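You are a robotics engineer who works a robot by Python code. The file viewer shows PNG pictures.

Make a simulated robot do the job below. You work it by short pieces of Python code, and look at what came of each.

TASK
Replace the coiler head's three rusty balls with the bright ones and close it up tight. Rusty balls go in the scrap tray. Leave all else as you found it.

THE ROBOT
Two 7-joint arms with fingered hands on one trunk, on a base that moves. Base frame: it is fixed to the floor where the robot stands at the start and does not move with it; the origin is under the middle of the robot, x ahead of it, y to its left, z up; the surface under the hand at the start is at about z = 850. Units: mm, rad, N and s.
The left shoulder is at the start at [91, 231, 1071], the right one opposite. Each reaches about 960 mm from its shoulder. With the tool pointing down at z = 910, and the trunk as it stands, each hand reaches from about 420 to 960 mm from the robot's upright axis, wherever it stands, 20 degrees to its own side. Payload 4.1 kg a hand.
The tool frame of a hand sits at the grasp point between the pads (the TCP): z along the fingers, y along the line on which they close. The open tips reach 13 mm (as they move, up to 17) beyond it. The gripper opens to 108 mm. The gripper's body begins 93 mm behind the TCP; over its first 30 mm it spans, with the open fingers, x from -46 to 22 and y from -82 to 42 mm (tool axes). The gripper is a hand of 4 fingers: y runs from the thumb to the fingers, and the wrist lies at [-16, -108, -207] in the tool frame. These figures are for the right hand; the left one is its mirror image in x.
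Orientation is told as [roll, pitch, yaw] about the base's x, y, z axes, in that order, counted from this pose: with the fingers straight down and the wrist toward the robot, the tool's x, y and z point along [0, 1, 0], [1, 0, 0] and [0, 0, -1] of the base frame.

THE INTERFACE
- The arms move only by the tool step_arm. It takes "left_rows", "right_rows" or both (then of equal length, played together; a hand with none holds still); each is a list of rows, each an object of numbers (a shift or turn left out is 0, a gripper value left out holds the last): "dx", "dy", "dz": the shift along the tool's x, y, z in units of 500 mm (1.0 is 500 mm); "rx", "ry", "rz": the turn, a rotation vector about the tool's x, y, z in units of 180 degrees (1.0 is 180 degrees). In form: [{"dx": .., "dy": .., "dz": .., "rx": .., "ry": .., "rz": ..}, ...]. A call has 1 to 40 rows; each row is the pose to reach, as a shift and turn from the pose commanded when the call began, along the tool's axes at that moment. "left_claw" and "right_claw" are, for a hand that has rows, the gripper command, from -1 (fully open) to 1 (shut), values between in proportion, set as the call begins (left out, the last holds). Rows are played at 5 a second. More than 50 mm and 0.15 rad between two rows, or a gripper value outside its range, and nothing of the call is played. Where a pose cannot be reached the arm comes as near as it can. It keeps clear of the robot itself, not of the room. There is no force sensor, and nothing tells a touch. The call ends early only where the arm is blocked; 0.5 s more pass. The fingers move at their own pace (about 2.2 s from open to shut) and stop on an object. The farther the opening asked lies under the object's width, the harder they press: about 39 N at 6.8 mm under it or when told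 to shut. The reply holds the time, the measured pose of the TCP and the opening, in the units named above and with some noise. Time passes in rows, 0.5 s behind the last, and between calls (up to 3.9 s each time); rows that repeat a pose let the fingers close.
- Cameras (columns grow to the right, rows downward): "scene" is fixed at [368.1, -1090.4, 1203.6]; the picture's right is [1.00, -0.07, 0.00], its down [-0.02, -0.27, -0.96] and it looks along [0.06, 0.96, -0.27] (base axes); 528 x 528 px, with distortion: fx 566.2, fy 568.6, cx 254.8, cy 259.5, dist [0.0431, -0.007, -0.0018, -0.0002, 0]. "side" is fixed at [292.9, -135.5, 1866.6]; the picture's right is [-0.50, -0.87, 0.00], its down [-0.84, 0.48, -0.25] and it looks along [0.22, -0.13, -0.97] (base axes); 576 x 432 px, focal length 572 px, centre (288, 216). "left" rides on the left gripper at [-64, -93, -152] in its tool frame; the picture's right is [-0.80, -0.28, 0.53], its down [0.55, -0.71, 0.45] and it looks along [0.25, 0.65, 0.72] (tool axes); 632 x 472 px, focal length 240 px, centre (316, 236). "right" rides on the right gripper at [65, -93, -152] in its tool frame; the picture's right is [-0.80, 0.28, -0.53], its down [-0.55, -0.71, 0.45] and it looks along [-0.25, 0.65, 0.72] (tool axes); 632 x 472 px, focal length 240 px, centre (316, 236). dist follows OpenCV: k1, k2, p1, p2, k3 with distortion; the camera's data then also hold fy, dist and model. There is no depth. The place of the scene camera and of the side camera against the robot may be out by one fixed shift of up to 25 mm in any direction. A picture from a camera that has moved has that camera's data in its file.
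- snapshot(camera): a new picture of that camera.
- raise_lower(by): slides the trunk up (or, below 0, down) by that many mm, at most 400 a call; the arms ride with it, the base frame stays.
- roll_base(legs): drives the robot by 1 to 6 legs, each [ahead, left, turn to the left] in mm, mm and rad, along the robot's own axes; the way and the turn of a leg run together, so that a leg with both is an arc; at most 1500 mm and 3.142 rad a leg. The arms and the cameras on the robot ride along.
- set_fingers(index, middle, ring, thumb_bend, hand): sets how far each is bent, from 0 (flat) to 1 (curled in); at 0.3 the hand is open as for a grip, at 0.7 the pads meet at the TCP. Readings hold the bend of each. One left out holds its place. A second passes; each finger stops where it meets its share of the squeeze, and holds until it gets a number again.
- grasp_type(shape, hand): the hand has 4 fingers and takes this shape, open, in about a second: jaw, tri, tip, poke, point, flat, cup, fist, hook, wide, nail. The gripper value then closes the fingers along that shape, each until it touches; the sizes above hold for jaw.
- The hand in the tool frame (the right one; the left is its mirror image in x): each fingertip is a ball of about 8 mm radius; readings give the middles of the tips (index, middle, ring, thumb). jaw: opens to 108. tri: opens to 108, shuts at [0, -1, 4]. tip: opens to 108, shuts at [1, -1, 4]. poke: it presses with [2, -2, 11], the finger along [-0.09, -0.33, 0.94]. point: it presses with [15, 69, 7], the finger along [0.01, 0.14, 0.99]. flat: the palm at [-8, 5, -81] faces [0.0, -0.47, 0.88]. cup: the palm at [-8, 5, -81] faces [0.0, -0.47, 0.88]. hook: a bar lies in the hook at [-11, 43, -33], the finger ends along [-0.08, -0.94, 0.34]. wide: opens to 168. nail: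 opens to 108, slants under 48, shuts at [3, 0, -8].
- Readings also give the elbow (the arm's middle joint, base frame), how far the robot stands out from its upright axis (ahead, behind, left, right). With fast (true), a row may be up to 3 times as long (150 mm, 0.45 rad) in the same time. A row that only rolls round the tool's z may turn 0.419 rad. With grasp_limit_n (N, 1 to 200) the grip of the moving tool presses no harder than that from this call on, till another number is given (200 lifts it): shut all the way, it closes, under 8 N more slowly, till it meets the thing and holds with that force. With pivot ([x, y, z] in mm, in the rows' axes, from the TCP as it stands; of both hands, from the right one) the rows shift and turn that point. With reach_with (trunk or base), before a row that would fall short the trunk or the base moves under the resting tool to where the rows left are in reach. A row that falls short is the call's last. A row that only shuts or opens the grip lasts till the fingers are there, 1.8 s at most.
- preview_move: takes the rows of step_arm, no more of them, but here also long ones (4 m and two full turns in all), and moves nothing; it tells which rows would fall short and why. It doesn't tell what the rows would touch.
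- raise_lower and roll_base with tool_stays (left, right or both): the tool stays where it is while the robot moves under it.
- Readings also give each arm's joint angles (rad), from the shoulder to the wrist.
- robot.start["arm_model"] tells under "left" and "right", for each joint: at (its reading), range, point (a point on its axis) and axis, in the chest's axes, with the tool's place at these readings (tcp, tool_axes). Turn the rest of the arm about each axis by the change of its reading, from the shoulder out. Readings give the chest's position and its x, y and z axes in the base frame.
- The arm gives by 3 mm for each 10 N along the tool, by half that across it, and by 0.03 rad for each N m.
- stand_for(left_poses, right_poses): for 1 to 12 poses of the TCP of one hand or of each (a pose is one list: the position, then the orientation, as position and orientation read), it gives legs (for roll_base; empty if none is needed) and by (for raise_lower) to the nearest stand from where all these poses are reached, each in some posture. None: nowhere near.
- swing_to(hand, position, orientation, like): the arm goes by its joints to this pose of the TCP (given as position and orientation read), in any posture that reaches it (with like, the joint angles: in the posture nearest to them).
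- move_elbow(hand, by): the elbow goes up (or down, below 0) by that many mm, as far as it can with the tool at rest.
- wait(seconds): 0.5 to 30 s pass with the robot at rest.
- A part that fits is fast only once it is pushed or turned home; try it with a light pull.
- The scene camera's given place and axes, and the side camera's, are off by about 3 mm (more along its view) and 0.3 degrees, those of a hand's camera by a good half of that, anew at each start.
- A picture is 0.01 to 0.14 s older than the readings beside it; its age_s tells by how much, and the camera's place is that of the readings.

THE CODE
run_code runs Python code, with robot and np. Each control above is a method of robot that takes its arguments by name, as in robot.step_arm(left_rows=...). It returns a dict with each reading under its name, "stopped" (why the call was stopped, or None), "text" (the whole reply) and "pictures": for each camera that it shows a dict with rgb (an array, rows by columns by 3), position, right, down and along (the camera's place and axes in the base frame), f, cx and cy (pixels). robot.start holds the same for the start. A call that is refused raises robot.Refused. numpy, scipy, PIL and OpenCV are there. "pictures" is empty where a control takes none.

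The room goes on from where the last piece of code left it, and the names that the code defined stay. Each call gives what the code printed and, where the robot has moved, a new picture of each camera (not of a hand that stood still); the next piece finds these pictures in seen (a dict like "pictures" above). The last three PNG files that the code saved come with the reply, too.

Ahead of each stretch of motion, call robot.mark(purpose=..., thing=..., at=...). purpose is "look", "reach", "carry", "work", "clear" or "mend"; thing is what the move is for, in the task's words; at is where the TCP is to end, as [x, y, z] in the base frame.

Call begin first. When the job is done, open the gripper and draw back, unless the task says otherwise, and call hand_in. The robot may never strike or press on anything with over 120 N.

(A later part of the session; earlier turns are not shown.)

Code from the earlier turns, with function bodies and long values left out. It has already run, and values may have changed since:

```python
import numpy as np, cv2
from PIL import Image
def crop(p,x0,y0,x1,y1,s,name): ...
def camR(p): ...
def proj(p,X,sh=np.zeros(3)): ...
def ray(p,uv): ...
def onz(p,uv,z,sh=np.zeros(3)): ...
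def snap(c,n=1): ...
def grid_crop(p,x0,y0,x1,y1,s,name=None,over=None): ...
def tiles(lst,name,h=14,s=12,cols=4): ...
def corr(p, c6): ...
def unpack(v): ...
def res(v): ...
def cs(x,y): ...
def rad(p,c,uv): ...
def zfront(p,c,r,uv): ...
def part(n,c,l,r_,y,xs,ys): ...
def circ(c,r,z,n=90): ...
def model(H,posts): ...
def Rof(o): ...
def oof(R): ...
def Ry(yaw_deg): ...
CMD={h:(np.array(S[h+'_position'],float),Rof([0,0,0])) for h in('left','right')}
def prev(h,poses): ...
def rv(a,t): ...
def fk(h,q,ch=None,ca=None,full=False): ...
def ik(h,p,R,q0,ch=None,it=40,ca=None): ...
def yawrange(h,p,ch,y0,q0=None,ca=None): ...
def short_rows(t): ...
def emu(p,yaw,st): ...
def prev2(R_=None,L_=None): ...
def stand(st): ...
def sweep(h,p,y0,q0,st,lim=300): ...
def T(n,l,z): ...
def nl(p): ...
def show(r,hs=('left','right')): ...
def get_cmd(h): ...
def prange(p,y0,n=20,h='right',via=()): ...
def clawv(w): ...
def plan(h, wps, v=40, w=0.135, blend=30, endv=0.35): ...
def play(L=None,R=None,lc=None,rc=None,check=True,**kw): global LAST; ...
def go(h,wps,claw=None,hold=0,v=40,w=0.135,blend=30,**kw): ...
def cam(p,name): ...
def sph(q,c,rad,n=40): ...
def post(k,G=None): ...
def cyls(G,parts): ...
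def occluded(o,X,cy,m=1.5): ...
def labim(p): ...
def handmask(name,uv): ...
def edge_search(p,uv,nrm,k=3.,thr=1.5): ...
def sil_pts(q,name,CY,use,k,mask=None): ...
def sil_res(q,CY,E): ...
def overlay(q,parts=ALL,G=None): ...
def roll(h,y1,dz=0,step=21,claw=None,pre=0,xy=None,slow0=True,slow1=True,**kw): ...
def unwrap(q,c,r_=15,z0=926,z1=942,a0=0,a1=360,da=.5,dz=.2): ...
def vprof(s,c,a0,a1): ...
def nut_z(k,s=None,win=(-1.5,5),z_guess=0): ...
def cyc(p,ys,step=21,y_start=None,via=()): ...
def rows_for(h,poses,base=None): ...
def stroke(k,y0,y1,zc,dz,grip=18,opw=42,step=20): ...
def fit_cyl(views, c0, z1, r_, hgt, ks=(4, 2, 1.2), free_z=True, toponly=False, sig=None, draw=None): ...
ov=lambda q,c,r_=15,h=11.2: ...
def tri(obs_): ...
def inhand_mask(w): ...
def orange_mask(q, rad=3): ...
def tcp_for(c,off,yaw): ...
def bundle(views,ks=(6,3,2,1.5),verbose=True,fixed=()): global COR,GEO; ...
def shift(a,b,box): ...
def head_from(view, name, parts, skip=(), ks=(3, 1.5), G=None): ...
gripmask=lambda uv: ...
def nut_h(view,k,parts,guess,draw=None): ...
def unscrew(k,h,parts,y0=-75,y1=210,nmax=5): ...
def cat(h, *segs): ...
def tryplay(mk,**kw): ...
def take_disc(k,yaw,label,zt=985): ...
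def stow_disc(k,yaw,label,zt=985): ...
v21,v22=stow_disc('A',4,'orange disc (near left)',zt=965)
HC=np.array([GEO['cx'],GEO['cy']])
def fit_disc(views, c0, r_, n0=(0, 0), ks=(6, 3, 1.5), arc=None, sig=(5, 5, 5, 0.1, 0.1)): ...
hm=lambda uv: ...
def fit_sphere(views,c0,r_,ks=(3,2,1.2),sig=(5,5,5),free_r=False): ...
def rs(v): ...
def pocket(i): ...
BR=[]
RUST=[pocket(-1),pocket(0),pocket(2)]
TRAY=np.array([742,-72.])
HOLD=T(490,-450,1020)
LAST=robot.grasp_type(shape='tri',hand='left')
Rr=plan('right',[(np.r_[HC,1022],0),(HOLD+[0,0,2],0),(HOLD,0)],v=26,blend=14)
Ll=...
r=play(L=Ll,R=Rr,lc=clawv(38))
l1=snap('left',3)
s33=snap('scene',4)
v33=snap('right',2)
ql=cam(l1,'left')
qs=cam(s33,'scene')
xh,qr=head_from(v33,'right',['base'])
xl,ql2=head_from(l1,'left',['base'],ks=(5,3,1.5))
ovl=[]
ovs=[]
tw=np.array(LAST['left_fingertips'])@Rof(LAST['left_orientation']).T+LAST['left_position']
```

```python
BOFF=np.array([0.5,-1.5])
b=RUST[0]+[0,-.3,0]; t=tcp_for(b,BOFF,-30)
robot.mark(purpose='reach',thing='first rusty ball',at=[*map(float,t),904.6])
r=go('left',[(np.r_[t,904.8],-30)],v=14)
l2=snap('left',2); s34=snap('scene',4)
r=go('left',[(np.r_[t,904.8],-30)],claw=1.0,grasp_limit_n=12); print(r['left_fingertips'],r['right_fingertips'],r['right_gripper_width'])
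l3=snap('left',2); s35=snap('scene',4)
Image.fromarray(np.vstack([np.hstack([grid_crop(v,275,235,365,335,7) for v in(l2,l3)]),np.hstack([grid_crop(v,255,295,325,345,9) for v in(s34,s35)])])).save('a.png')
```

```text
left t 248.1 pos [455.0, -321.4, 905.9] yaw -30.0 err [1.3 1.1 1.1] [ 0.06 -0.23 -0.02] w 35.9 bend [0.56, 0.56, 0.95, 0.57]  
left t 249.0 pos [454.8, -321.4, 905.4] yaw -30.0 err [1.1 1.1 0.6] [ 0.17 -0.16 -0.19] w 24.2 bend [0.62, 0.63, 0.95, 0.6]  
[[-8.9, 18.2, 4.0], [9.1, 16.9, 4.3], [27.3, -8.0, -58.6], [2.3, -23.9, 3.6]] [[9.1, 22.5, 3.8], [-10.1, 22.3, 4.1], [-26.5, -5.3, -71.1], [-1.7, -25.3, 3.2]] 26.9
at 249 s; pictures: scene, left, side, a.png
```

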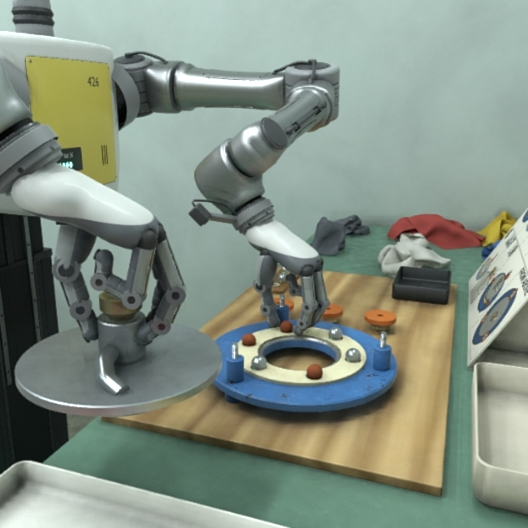

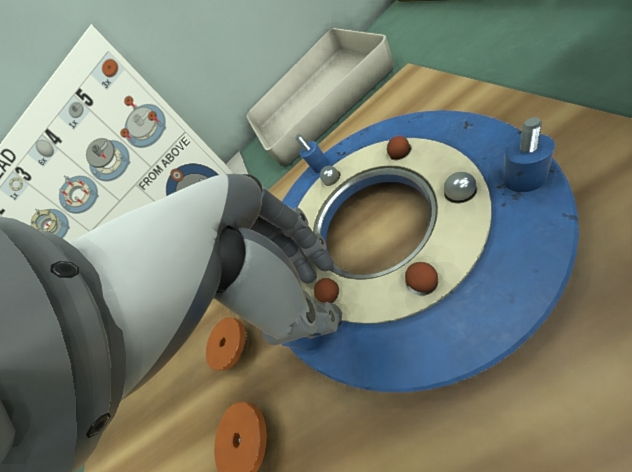

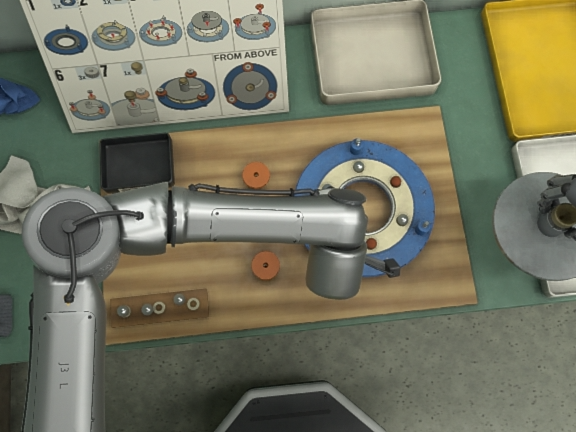

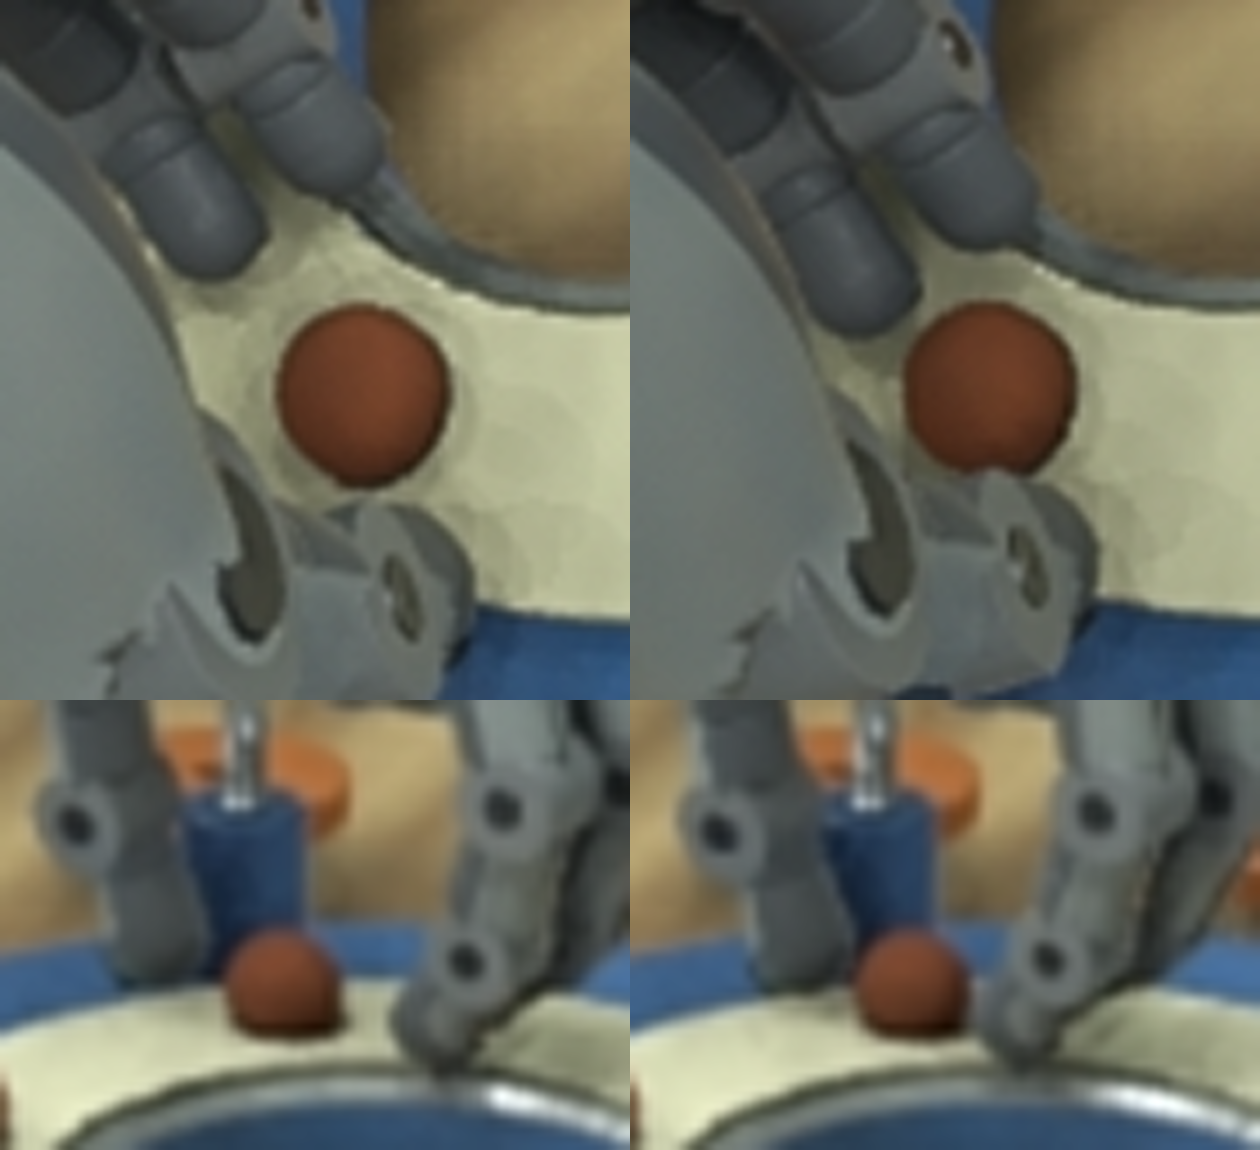

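```python
l4=snap('left',3); s36=snap('scene',10); v36=snap('right',4)
qs=cam(s36,'scene'); xh,qr=head_from(v36,'right',['base'])
tw=np.array(LAST['left_fingertips'])@Rof(LAST['left_orientation']).T+LAST['left_position']; print(tw.round(1),np.linalg.norm(tw[:,:2]-HC,axis=1).round(1))
cg=lambda q:[(proj(q,circ(HC,88.3,890.6,240)),(0,255,255)),(proj(q,circ(HC,56,890.6,200)),(0,255,255))]+[(proj(q,sph(q,c,7)),(0,255,0)) for c in tw]
Image.fromarray(np.hstack([grid_crop(v,275,235,365,335,7) for v in(l3,l4)])).save('a.png')
grid_crop(qs,255,295,325,345,20,'b.png',cg(qs)); grid_crop(qr,95,55,175,115,16,'c.png',cg(qr))
print(LAST['text'])
```

```text
[[ 466.1 -338.2  901.4]
 [ 474.  -322.   901.2]
 [ 461.4 -294.   964.1]
 [ 435.3 -307.4  901.8]] [54.4 71.5 98.5 89. ]
t: 249.0
left_position: [454.8, -321.4, 905.4]
left_orientation: [0.004, -0.001, -0.527]
left_gripper_width: 24.2
left_shape: tri
left_bend: [0.62, 0.63, 0.95, 0.6]
left_fingertips: [[-8.9, 18.2, 4.0], [9.1, 16.9, 4.3], [27.3, -8.0, -58.6], [2.3, -23.9, 3.6]]
left_joint angles: [1.536, 0.372, -1.501, 1.709, -2.285, 1.368, -1.459]
left_elbow: [530.4, 19.1, 1230.1]
right_position: [267.7, -609.2, 1022.2]
right_orientation: [0.004, 0.0, 0.001]
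right_gripper_width: 26.9
right_shape: tri
right_bend: [0.58, 0.6, 1.0, 0.56]
right_fingertips: [[9.1, 22.5, 3.8], [-10.1, 22.3, 4.1], [-26.5, -5.3, -71.1], [-1.7, -25.3, 3.2]]
right_joint angles: [1.796, 1.957, -2.101, 2.316, 1.372, -0.55, 0.342]
right_elbow: [-164.4, -585.0, 1345.1]
left joints allow a turn about the tool's z of: [1.047, -5.061]
trunk travel left (down, up): [-727.0, 213.0]
robot x, y, heading: [-1.4, -2.4, -0.425]
stands out: [608.0, 289.0, 313.0, 686.0]
chest position: [2.2, -5.1, 1221.3]
chest axes: [[0.912, -0.4102, -0.0044], [0.4102, 0.912, 0.0031], [0.0028, -0.0047, 1.0]]
at 249 s; pictures: a.png, b.png, c.png
```

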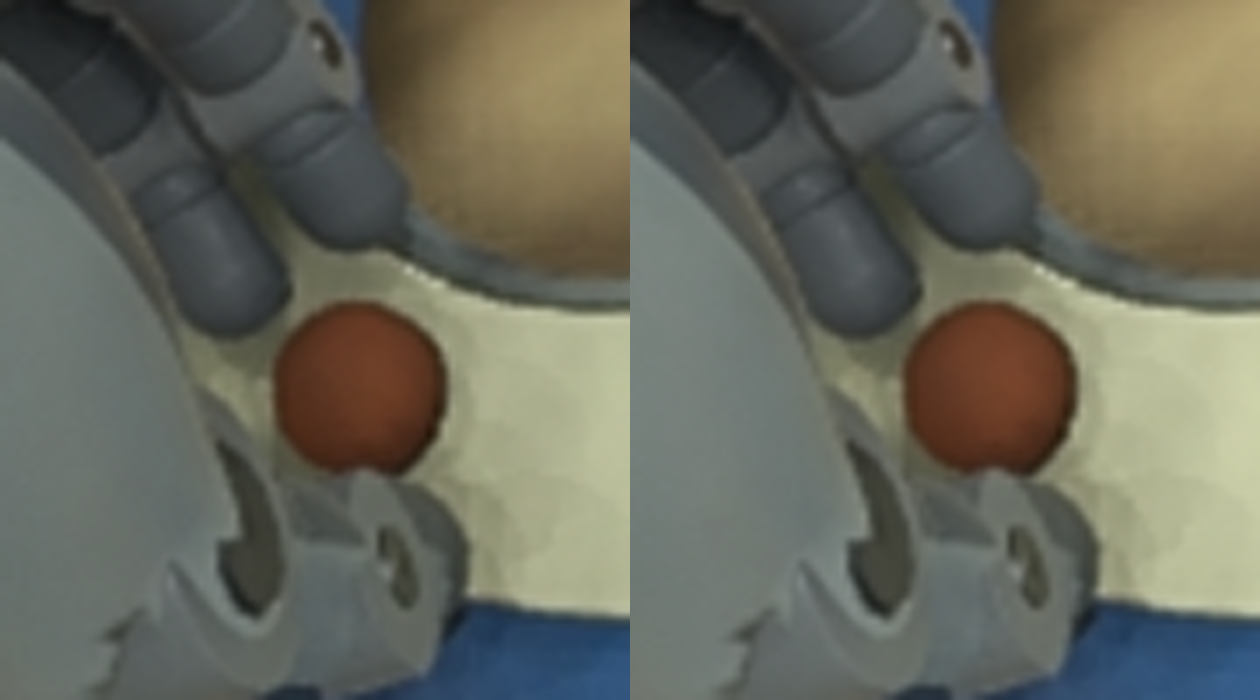

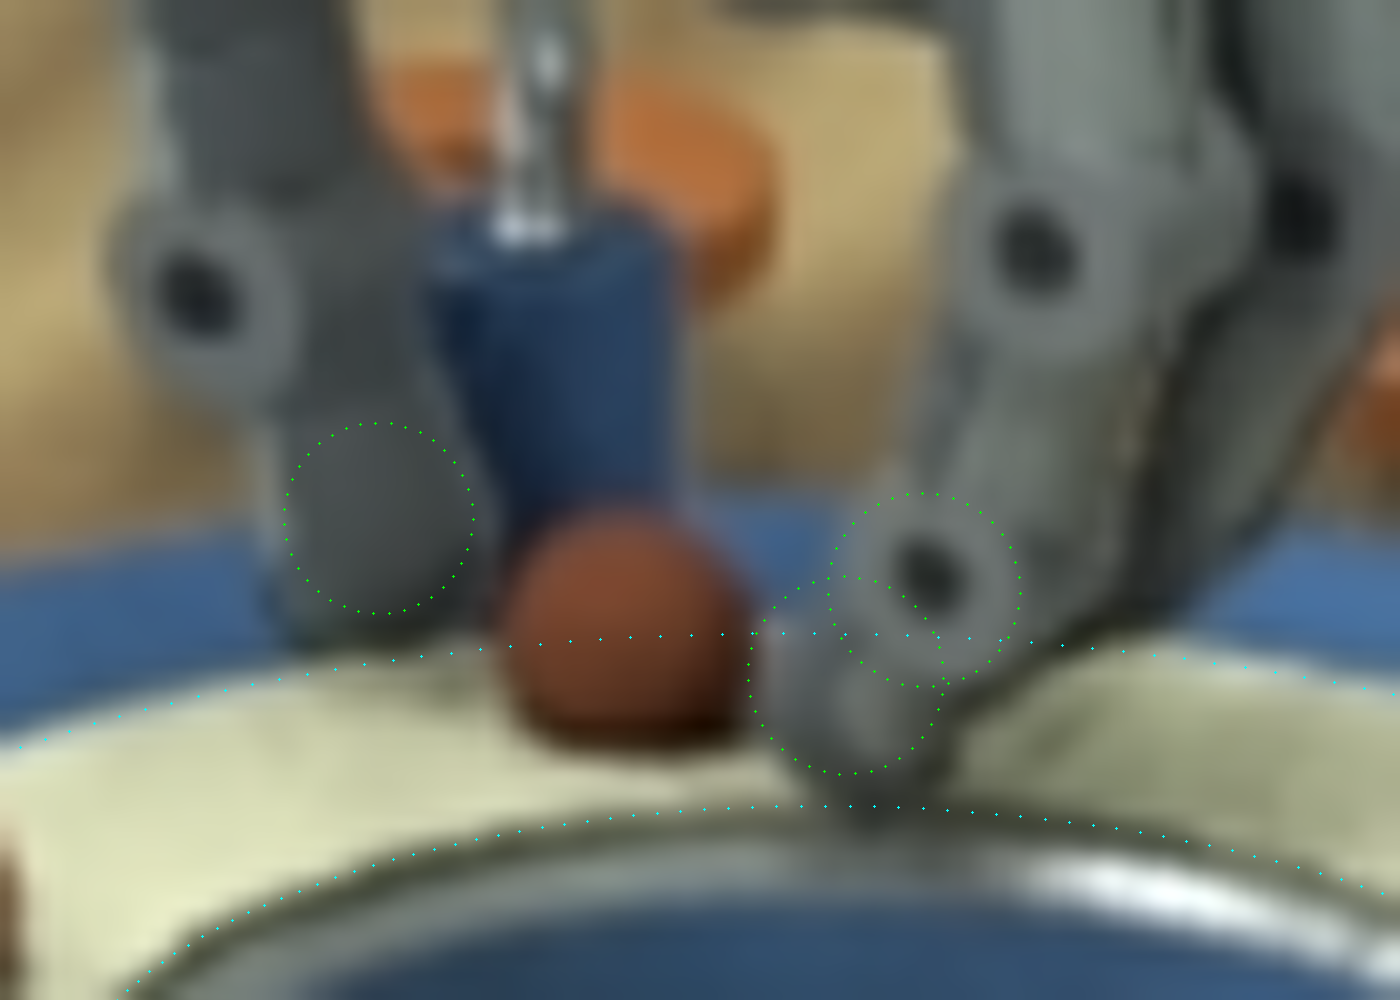

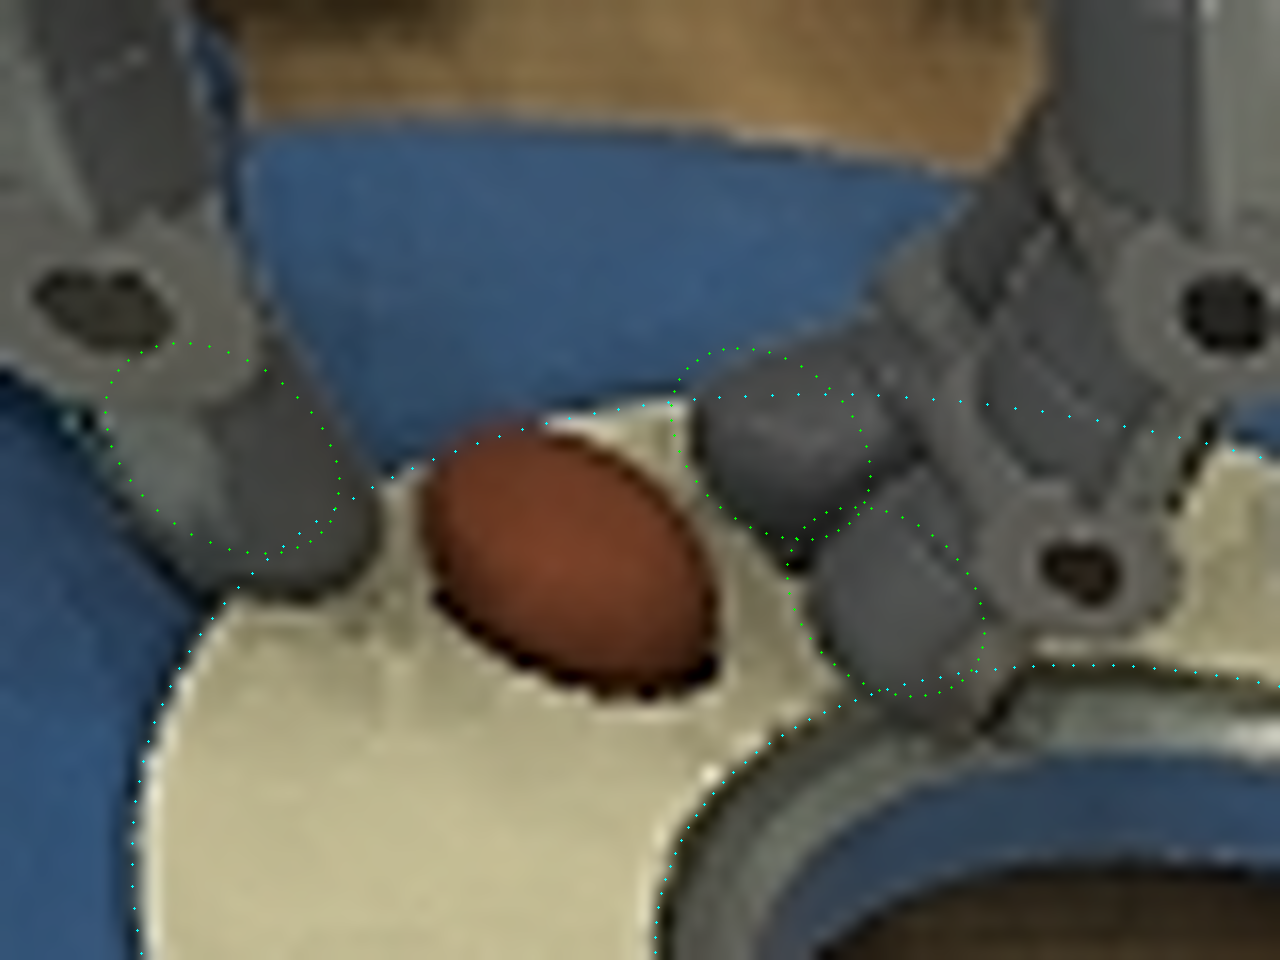

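```python
LAST=robot.wait(seconds=0.8); show(LAST)
l4=snap('left',3); s36=snap('scene',6); v36=snap('right',4)
qs=cam(s36,'scene'); xh,qr=head_from(v36,'right',['base'])
tw=np.array(LAST['left_fingertips'])@Rof(LAST['left_orientation']).T+LAST['left_position']
Image.fromarray(np.hstack([grid_crop(v,275,235,365,335,7) for v in(l3,l4)])).save('a.png')
grid_crop(qs,255,295,325,345,14,'b.png',cg(qs)); grid_crop(qr,95,55,175,115,12,'c.png',cg(qr))
```

```text
t 249.8 stopped None
left [455.3, -321.7, 906.0] [  0.2  -0.1 -30.2] w 14.6 tri bend [0.66, 0.7, 0.95, 0.59] q [1.536, 0.372, -1.501, 1.709, -2.285, 1.368, -1.459] 
   tips [[-10.8, 12.1, 4.0], [9.3, 8.4, 3.6], [27.3, -8.0, -58.6], [2.3, -23.9, 3.6]] elbow [530.4, 19.1, 1230.1]
right [267.8, -609.2, 1022.2] [0.2 0.  0.1] w 26.9 tri bend [0.58, 0.6, 1.0, 0.56] q [1.796, 1.957, -2.101, 2.316, 1.37, -0.55, 0.344] 
   tips [[9.1, 22.5, 3.8], [-10.1, 22.3, 4.1], [-26.5, -5.3, -71.1], [-1.7, -25.3, 3.2]] elbow [-164.4, -585.0, 1345.1]
at 250 s; pictures: scene, left, side, a.png, b.png, c.png
```

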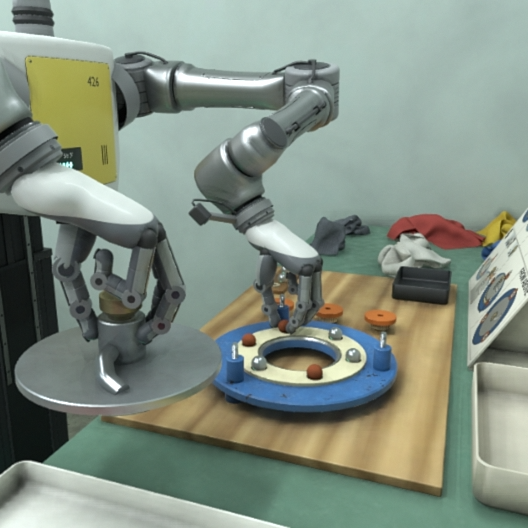

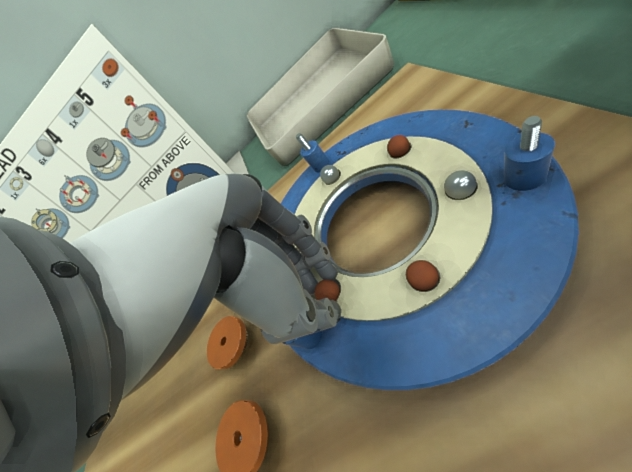

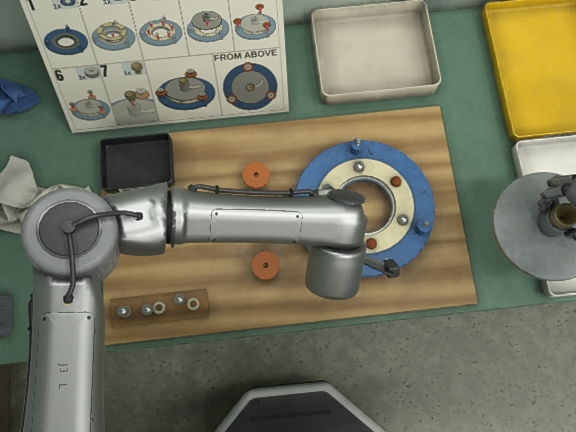

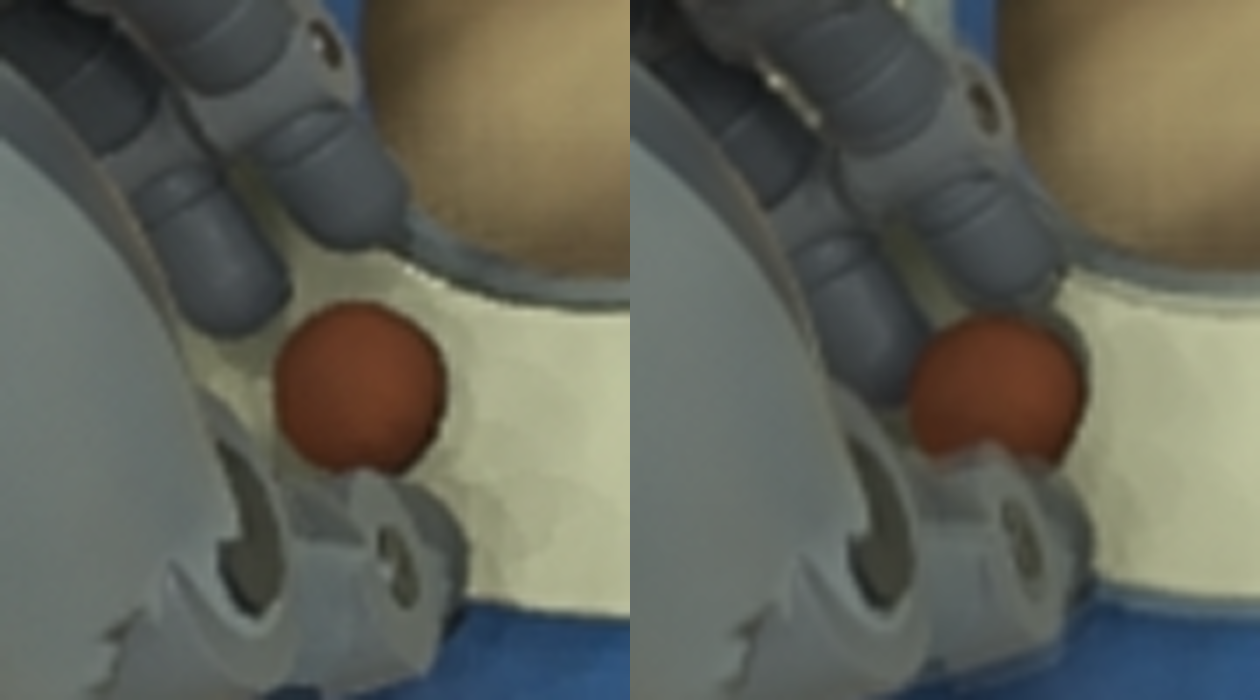

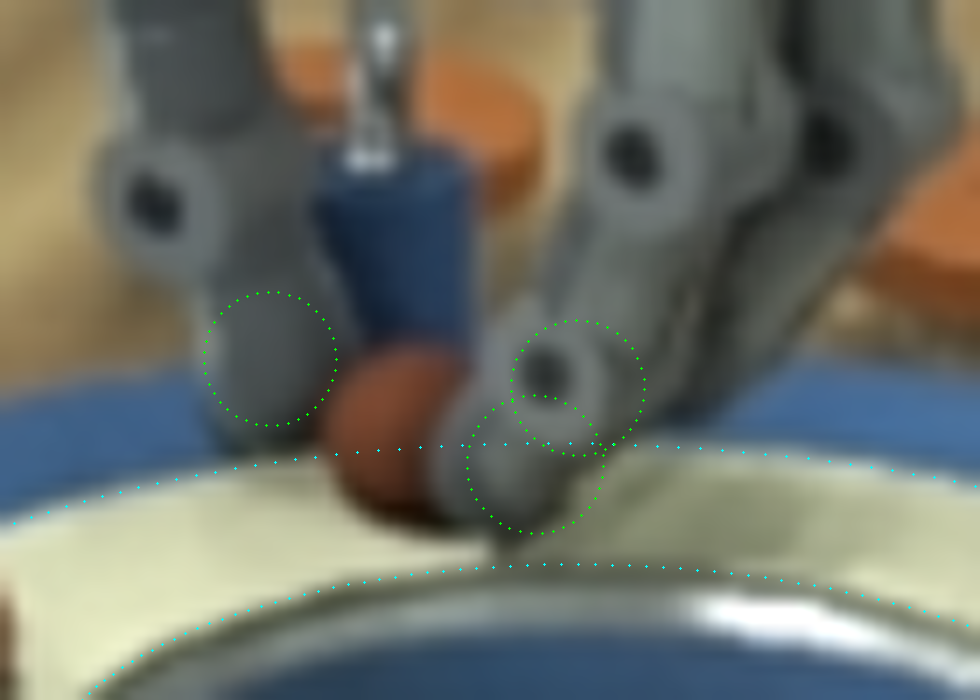

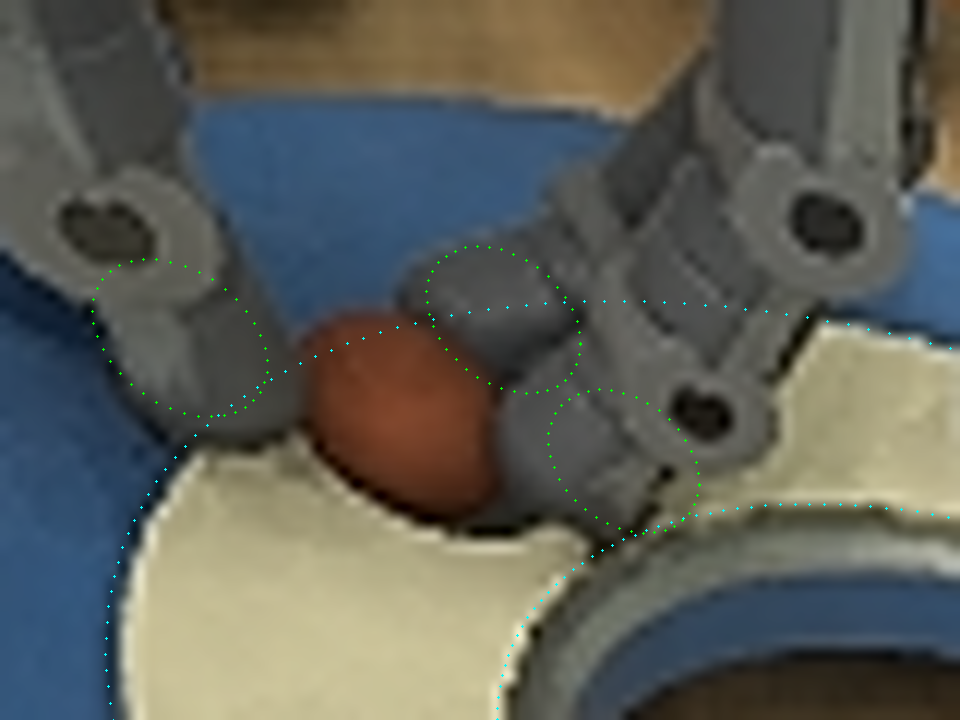

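```python
l4=snap('left',3); s36=snap('scene',6); v36=snap('right',4)
qs=cam(s36,'scene'); xh,qr=head_from(v36,'right',['base']); xl,ql=head_from(l4,'left',['base'],ks=(4,2,1.5)); print(xl.round(2))
x,E_,sd,rm=fit_sphere([(ql,lambda uv,nr:(nr[:,1]>.45)|((nr[:,0]<-.2)&(nr[:,1]<0))),(qs,lambda uv,nr:(nr[:,0]>.2)|(nr[:,1]>.7)),(qr,lambda uv,nr:(nr[:,0]>.5)|(nr[:,1]>.6))],RUST[0]+[-3,2,1],10); print(x.round(1),(x[:3]-RUST[0]).round(1),Ry(-30).T@(x[:3]-CMD['left'][0]))
cg=lambda q:[(proj(q,circ(HC,88.3,890.6,240)),(0,255,255)),(proj(q,circ(HC,56,890.6,200)),(0,255,255))]
grid_crop(ql,275,125,510,345,6,'a.png',cg(ql)+[(rm[0],(255,0,0))])
grid_crop(qs,255,295,325,345,14,'b.png',cg(qs)+[(rm[1],(255,0,0))]); grid_crop(qr,95,55,175,115,12,'c.png',cg(qr)+[(rm[2],(255,0,0))])
```

```text
[ 0.51  0.88 -0.95 -0.    0.    0.   -0.  ]
[ 450.5 -319.7  896.9   10. ] [-2.1  1.3  0.9] [ 0.87248002 -4.13637027  7.86283104]
at 250 s; pictures: a.png, b.png, c.png
```

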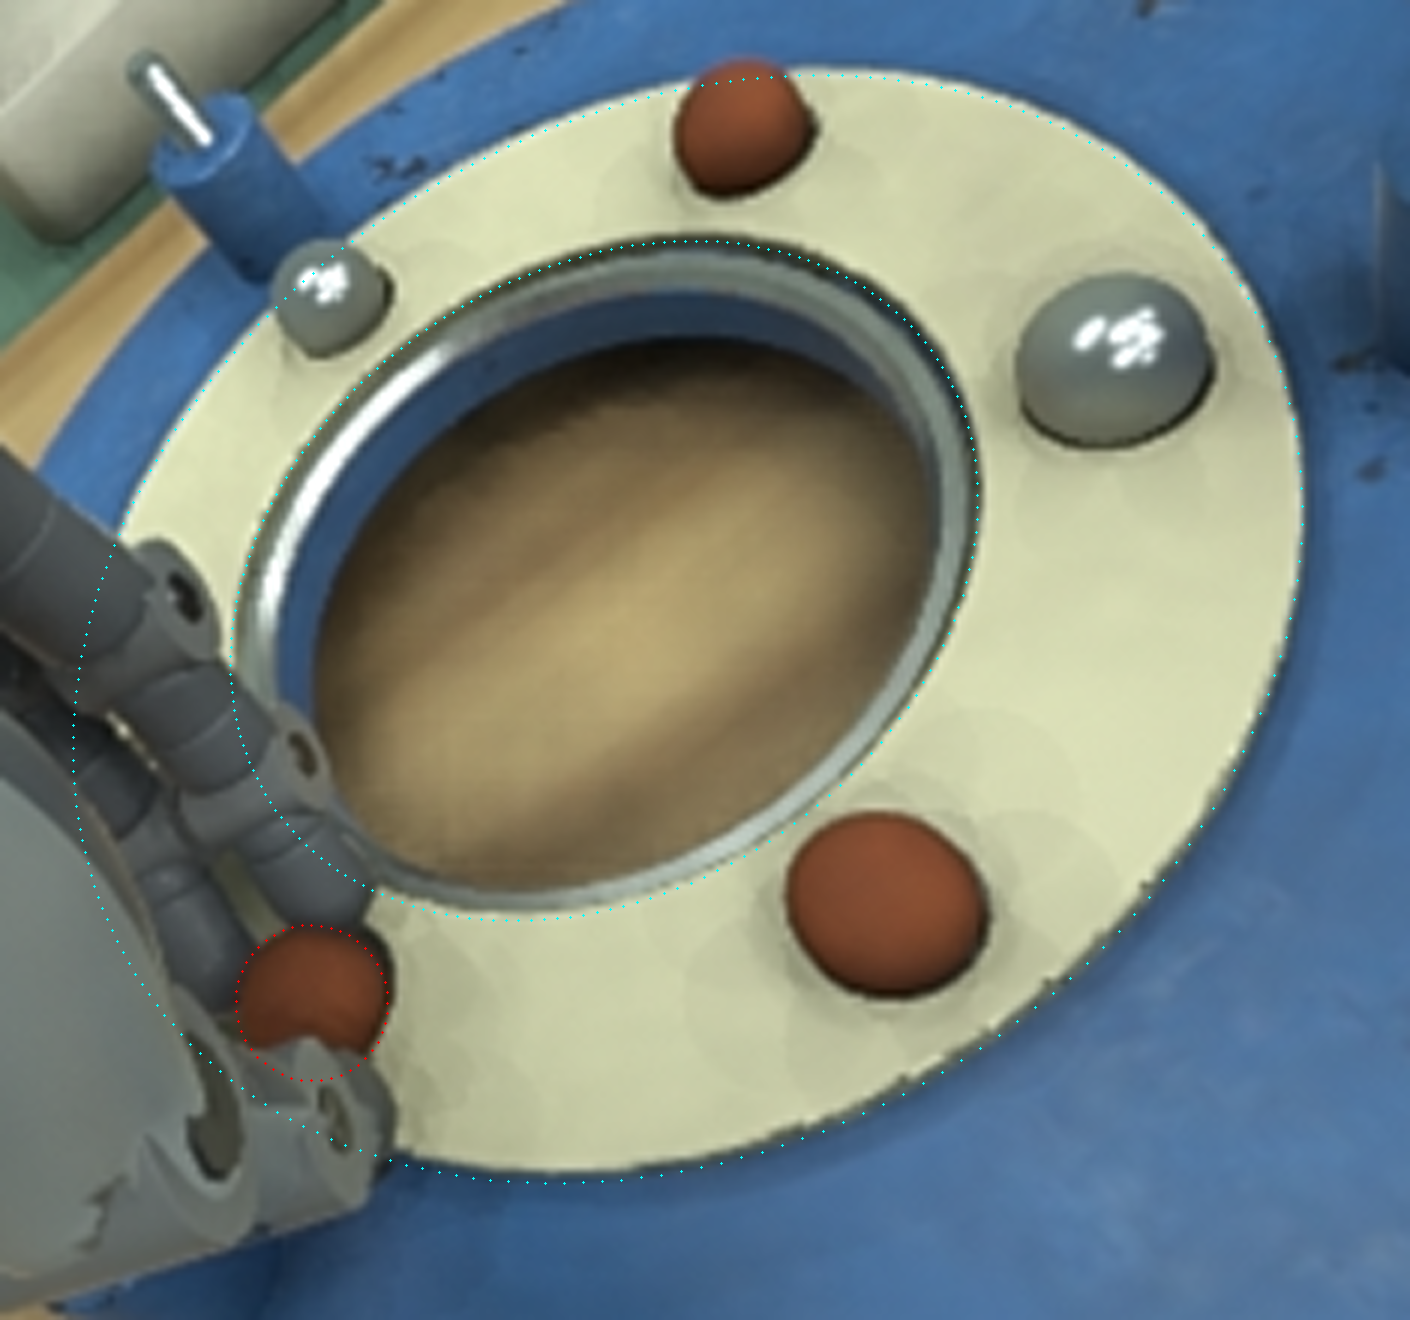

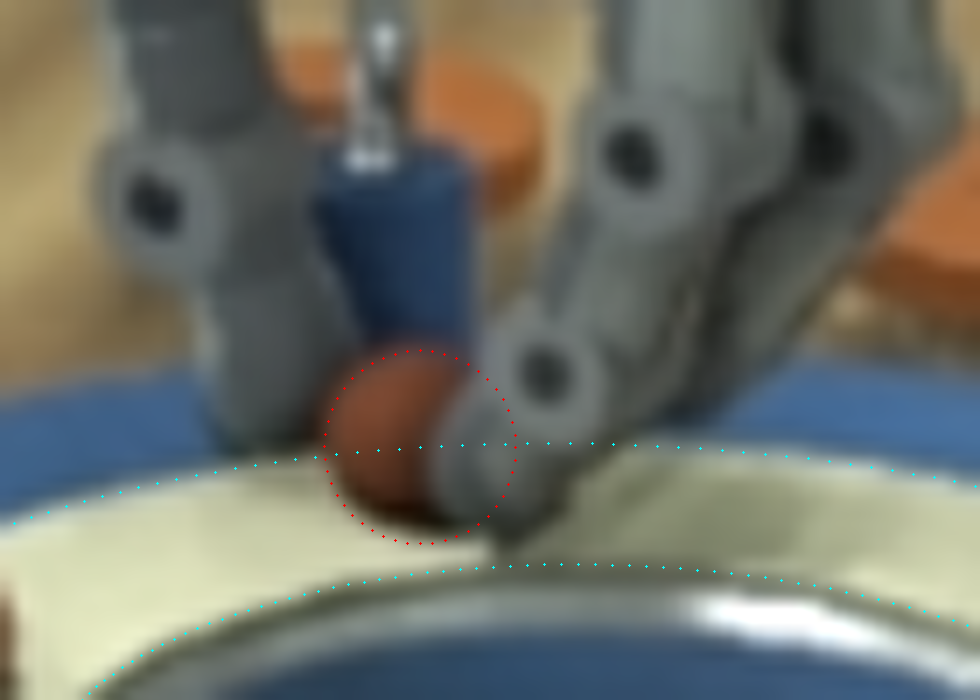

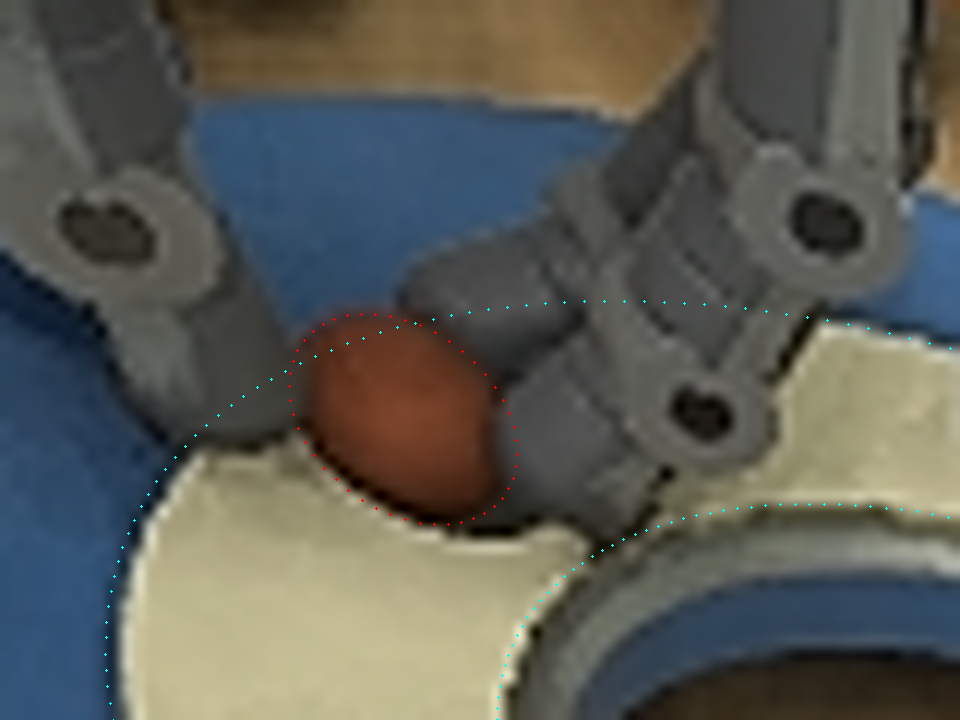

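```python
robot.mark(purpose='carry',thing='first rusty ball',at=[*map(float,TRAY),880.])
p=CMD['left'][0]
r=play(L=cat('left',([(p+[0,0,10],-30)],dict(v=4,endv=1)),([(p+[0,0,45],-30)],dict(v=14)))); print(r['left_fingertips'])
l5=snap('left',2); s37=snap('scene',4)
xl,ql=head_from(l5,'left',['base'],ks=(4,2,1.5)); qs=cam(s37,'scene')
bm=lambda uv,nr:(nr[:,1]>.45)|((nr[:,0]<-.2)&(nr[:,1]<0))
x,E_,sd,rm=fit_sphere([(ql,bm),(qs,lambda uv,nr:(nr[:,0]>.2)&(nr[:,1]<.6))],CMD['left'][0]+Ry(-30)@np.array([1,-2,8]),10); print(x.round(1),Ry(-30).T@(x[:3]-CMD['left'][0]))
grid_crop(ql,275,145,510,365,6,'a.png',cg(ql)+[(rm[0],(255,0,0))])
grid_crop(qs,235,265,365,385,9,'b.png',cg(qs)+[(rm[1],(255,0,0))])
```

```text
left t 252.1 pos [454.1, -322.6, 950.4] yaw -30.0 err [ 0.4 -0.1  0.6] [ 0.17 -0.16 -0.19] w 9.0 bend [0.69, 0.71, 1.0, 0.62]  
[[-9.0, 9.6, 4.6], [9.8, 6.2, 3.6], [26.2, -3.7, -71.4], [1.4, -18.4, 2.4]]
[ 450.8 -321.1  940.6   10. ] [-0.17126747 -3.2205525   9.24330495]
at 252 s; pictures: scene, left, side, a.png, b.png
```

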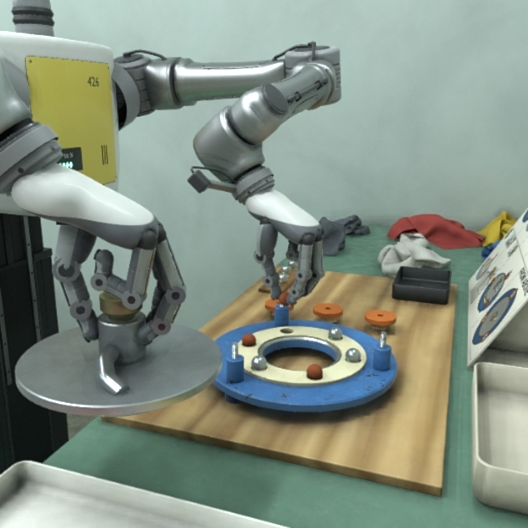

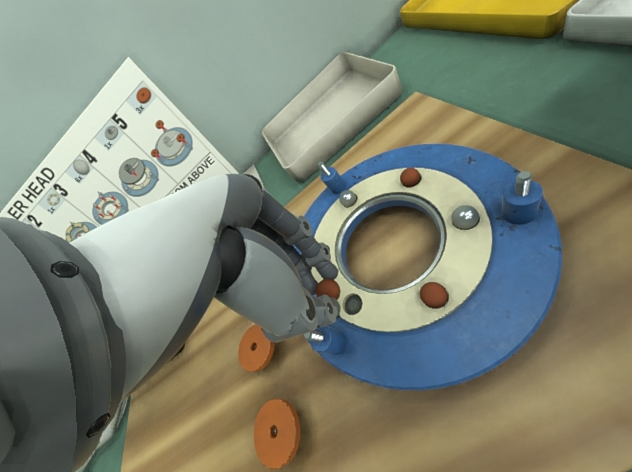

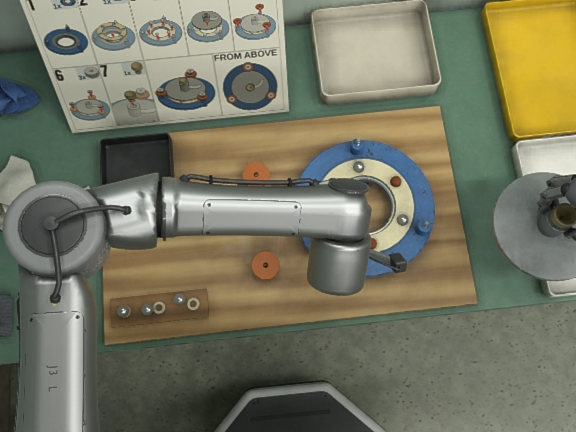

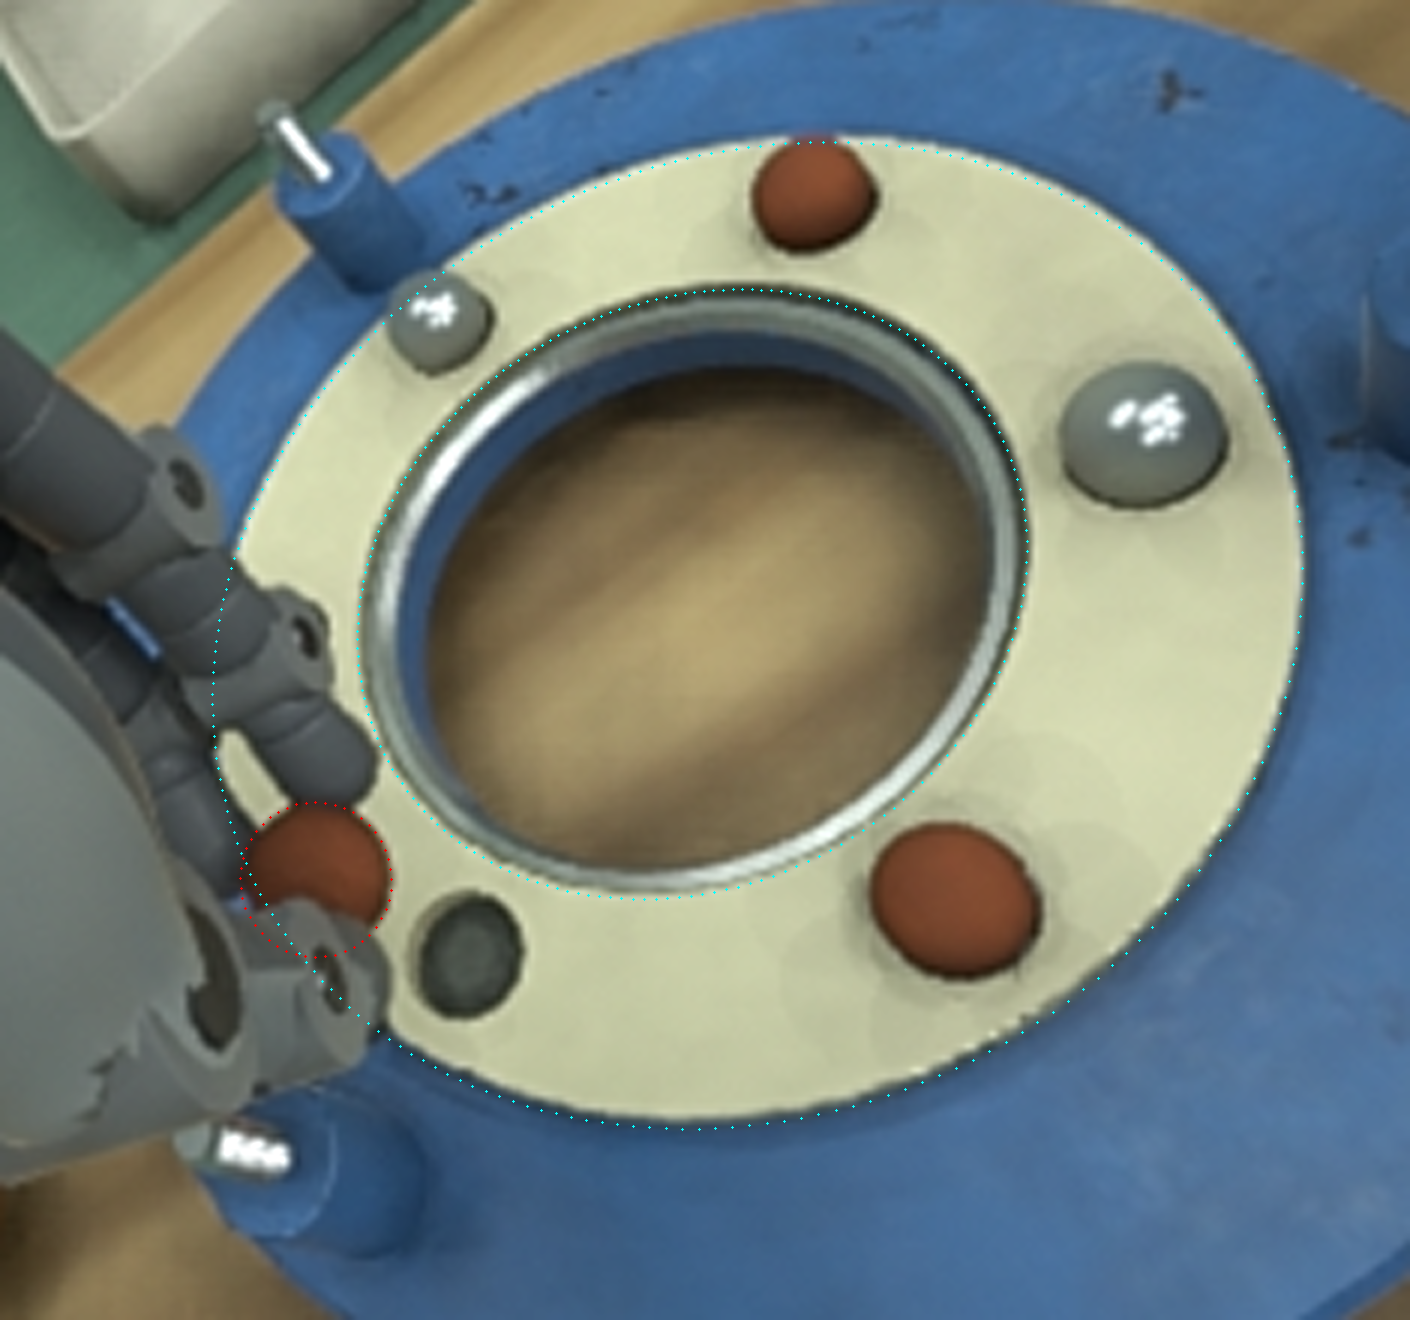

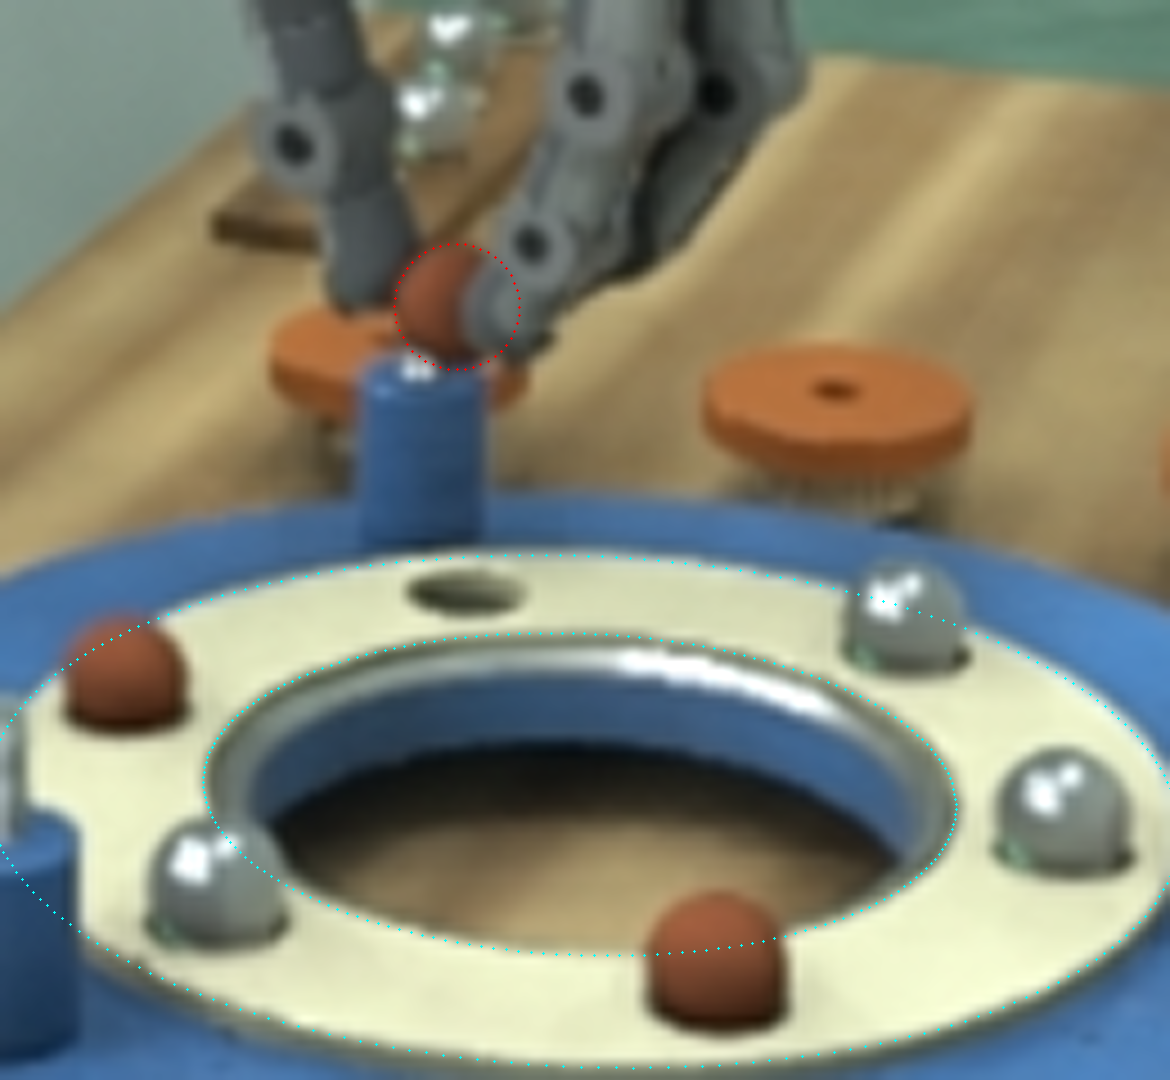

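```python
sd37=snap('side',4); qd=cam(sd37,'side')
cr=[onz(qd,uv,890) for uv in[(101,139),(171,133),(174,186),(102,192)]]; print(np.round(cr),[nl(c) for c in cr])
q22=cam(v22,'right')
def rect(n0,n1,l0,l1,z,m=40): return np.array([T(n,l,z) for n,l in [(n0,l) for l in np.linspace(l0,l1,m)]+[(n1,l) for l in np.linspace(l0,l1,m)]+[(n,l0) for n in np.linspace(n0,n1,m)]+[(n,l1) for n in np.linspace(n0,n1,m)]])
Rr=rect(661,757,169,297,888); Rf=rect(664,754,172,294,862)
Image.fromarray(np.hstack([grid_crop(qd,90,120,190,205,8,None,[(proj(qd,Rr),(255,0,0))]),grid_crop(q22,200,15,360,151,5,None,[(proj(q22,Rr),(255,0,0)),(proj(q22,Rf),(0,255,0))])])).save('a.png')
```

```text
[[ 813.  -37.  890.]
 [ 760. -155.  890.]
 [ 664. -112.  890.]
 [ 719.    5.  890.]] [array([759.5, 293.4]), array([757.7, 163.8]), array([653.7, 164.1]), array([656.1, 294. ])]
at 252 s; pictures: a.png
```

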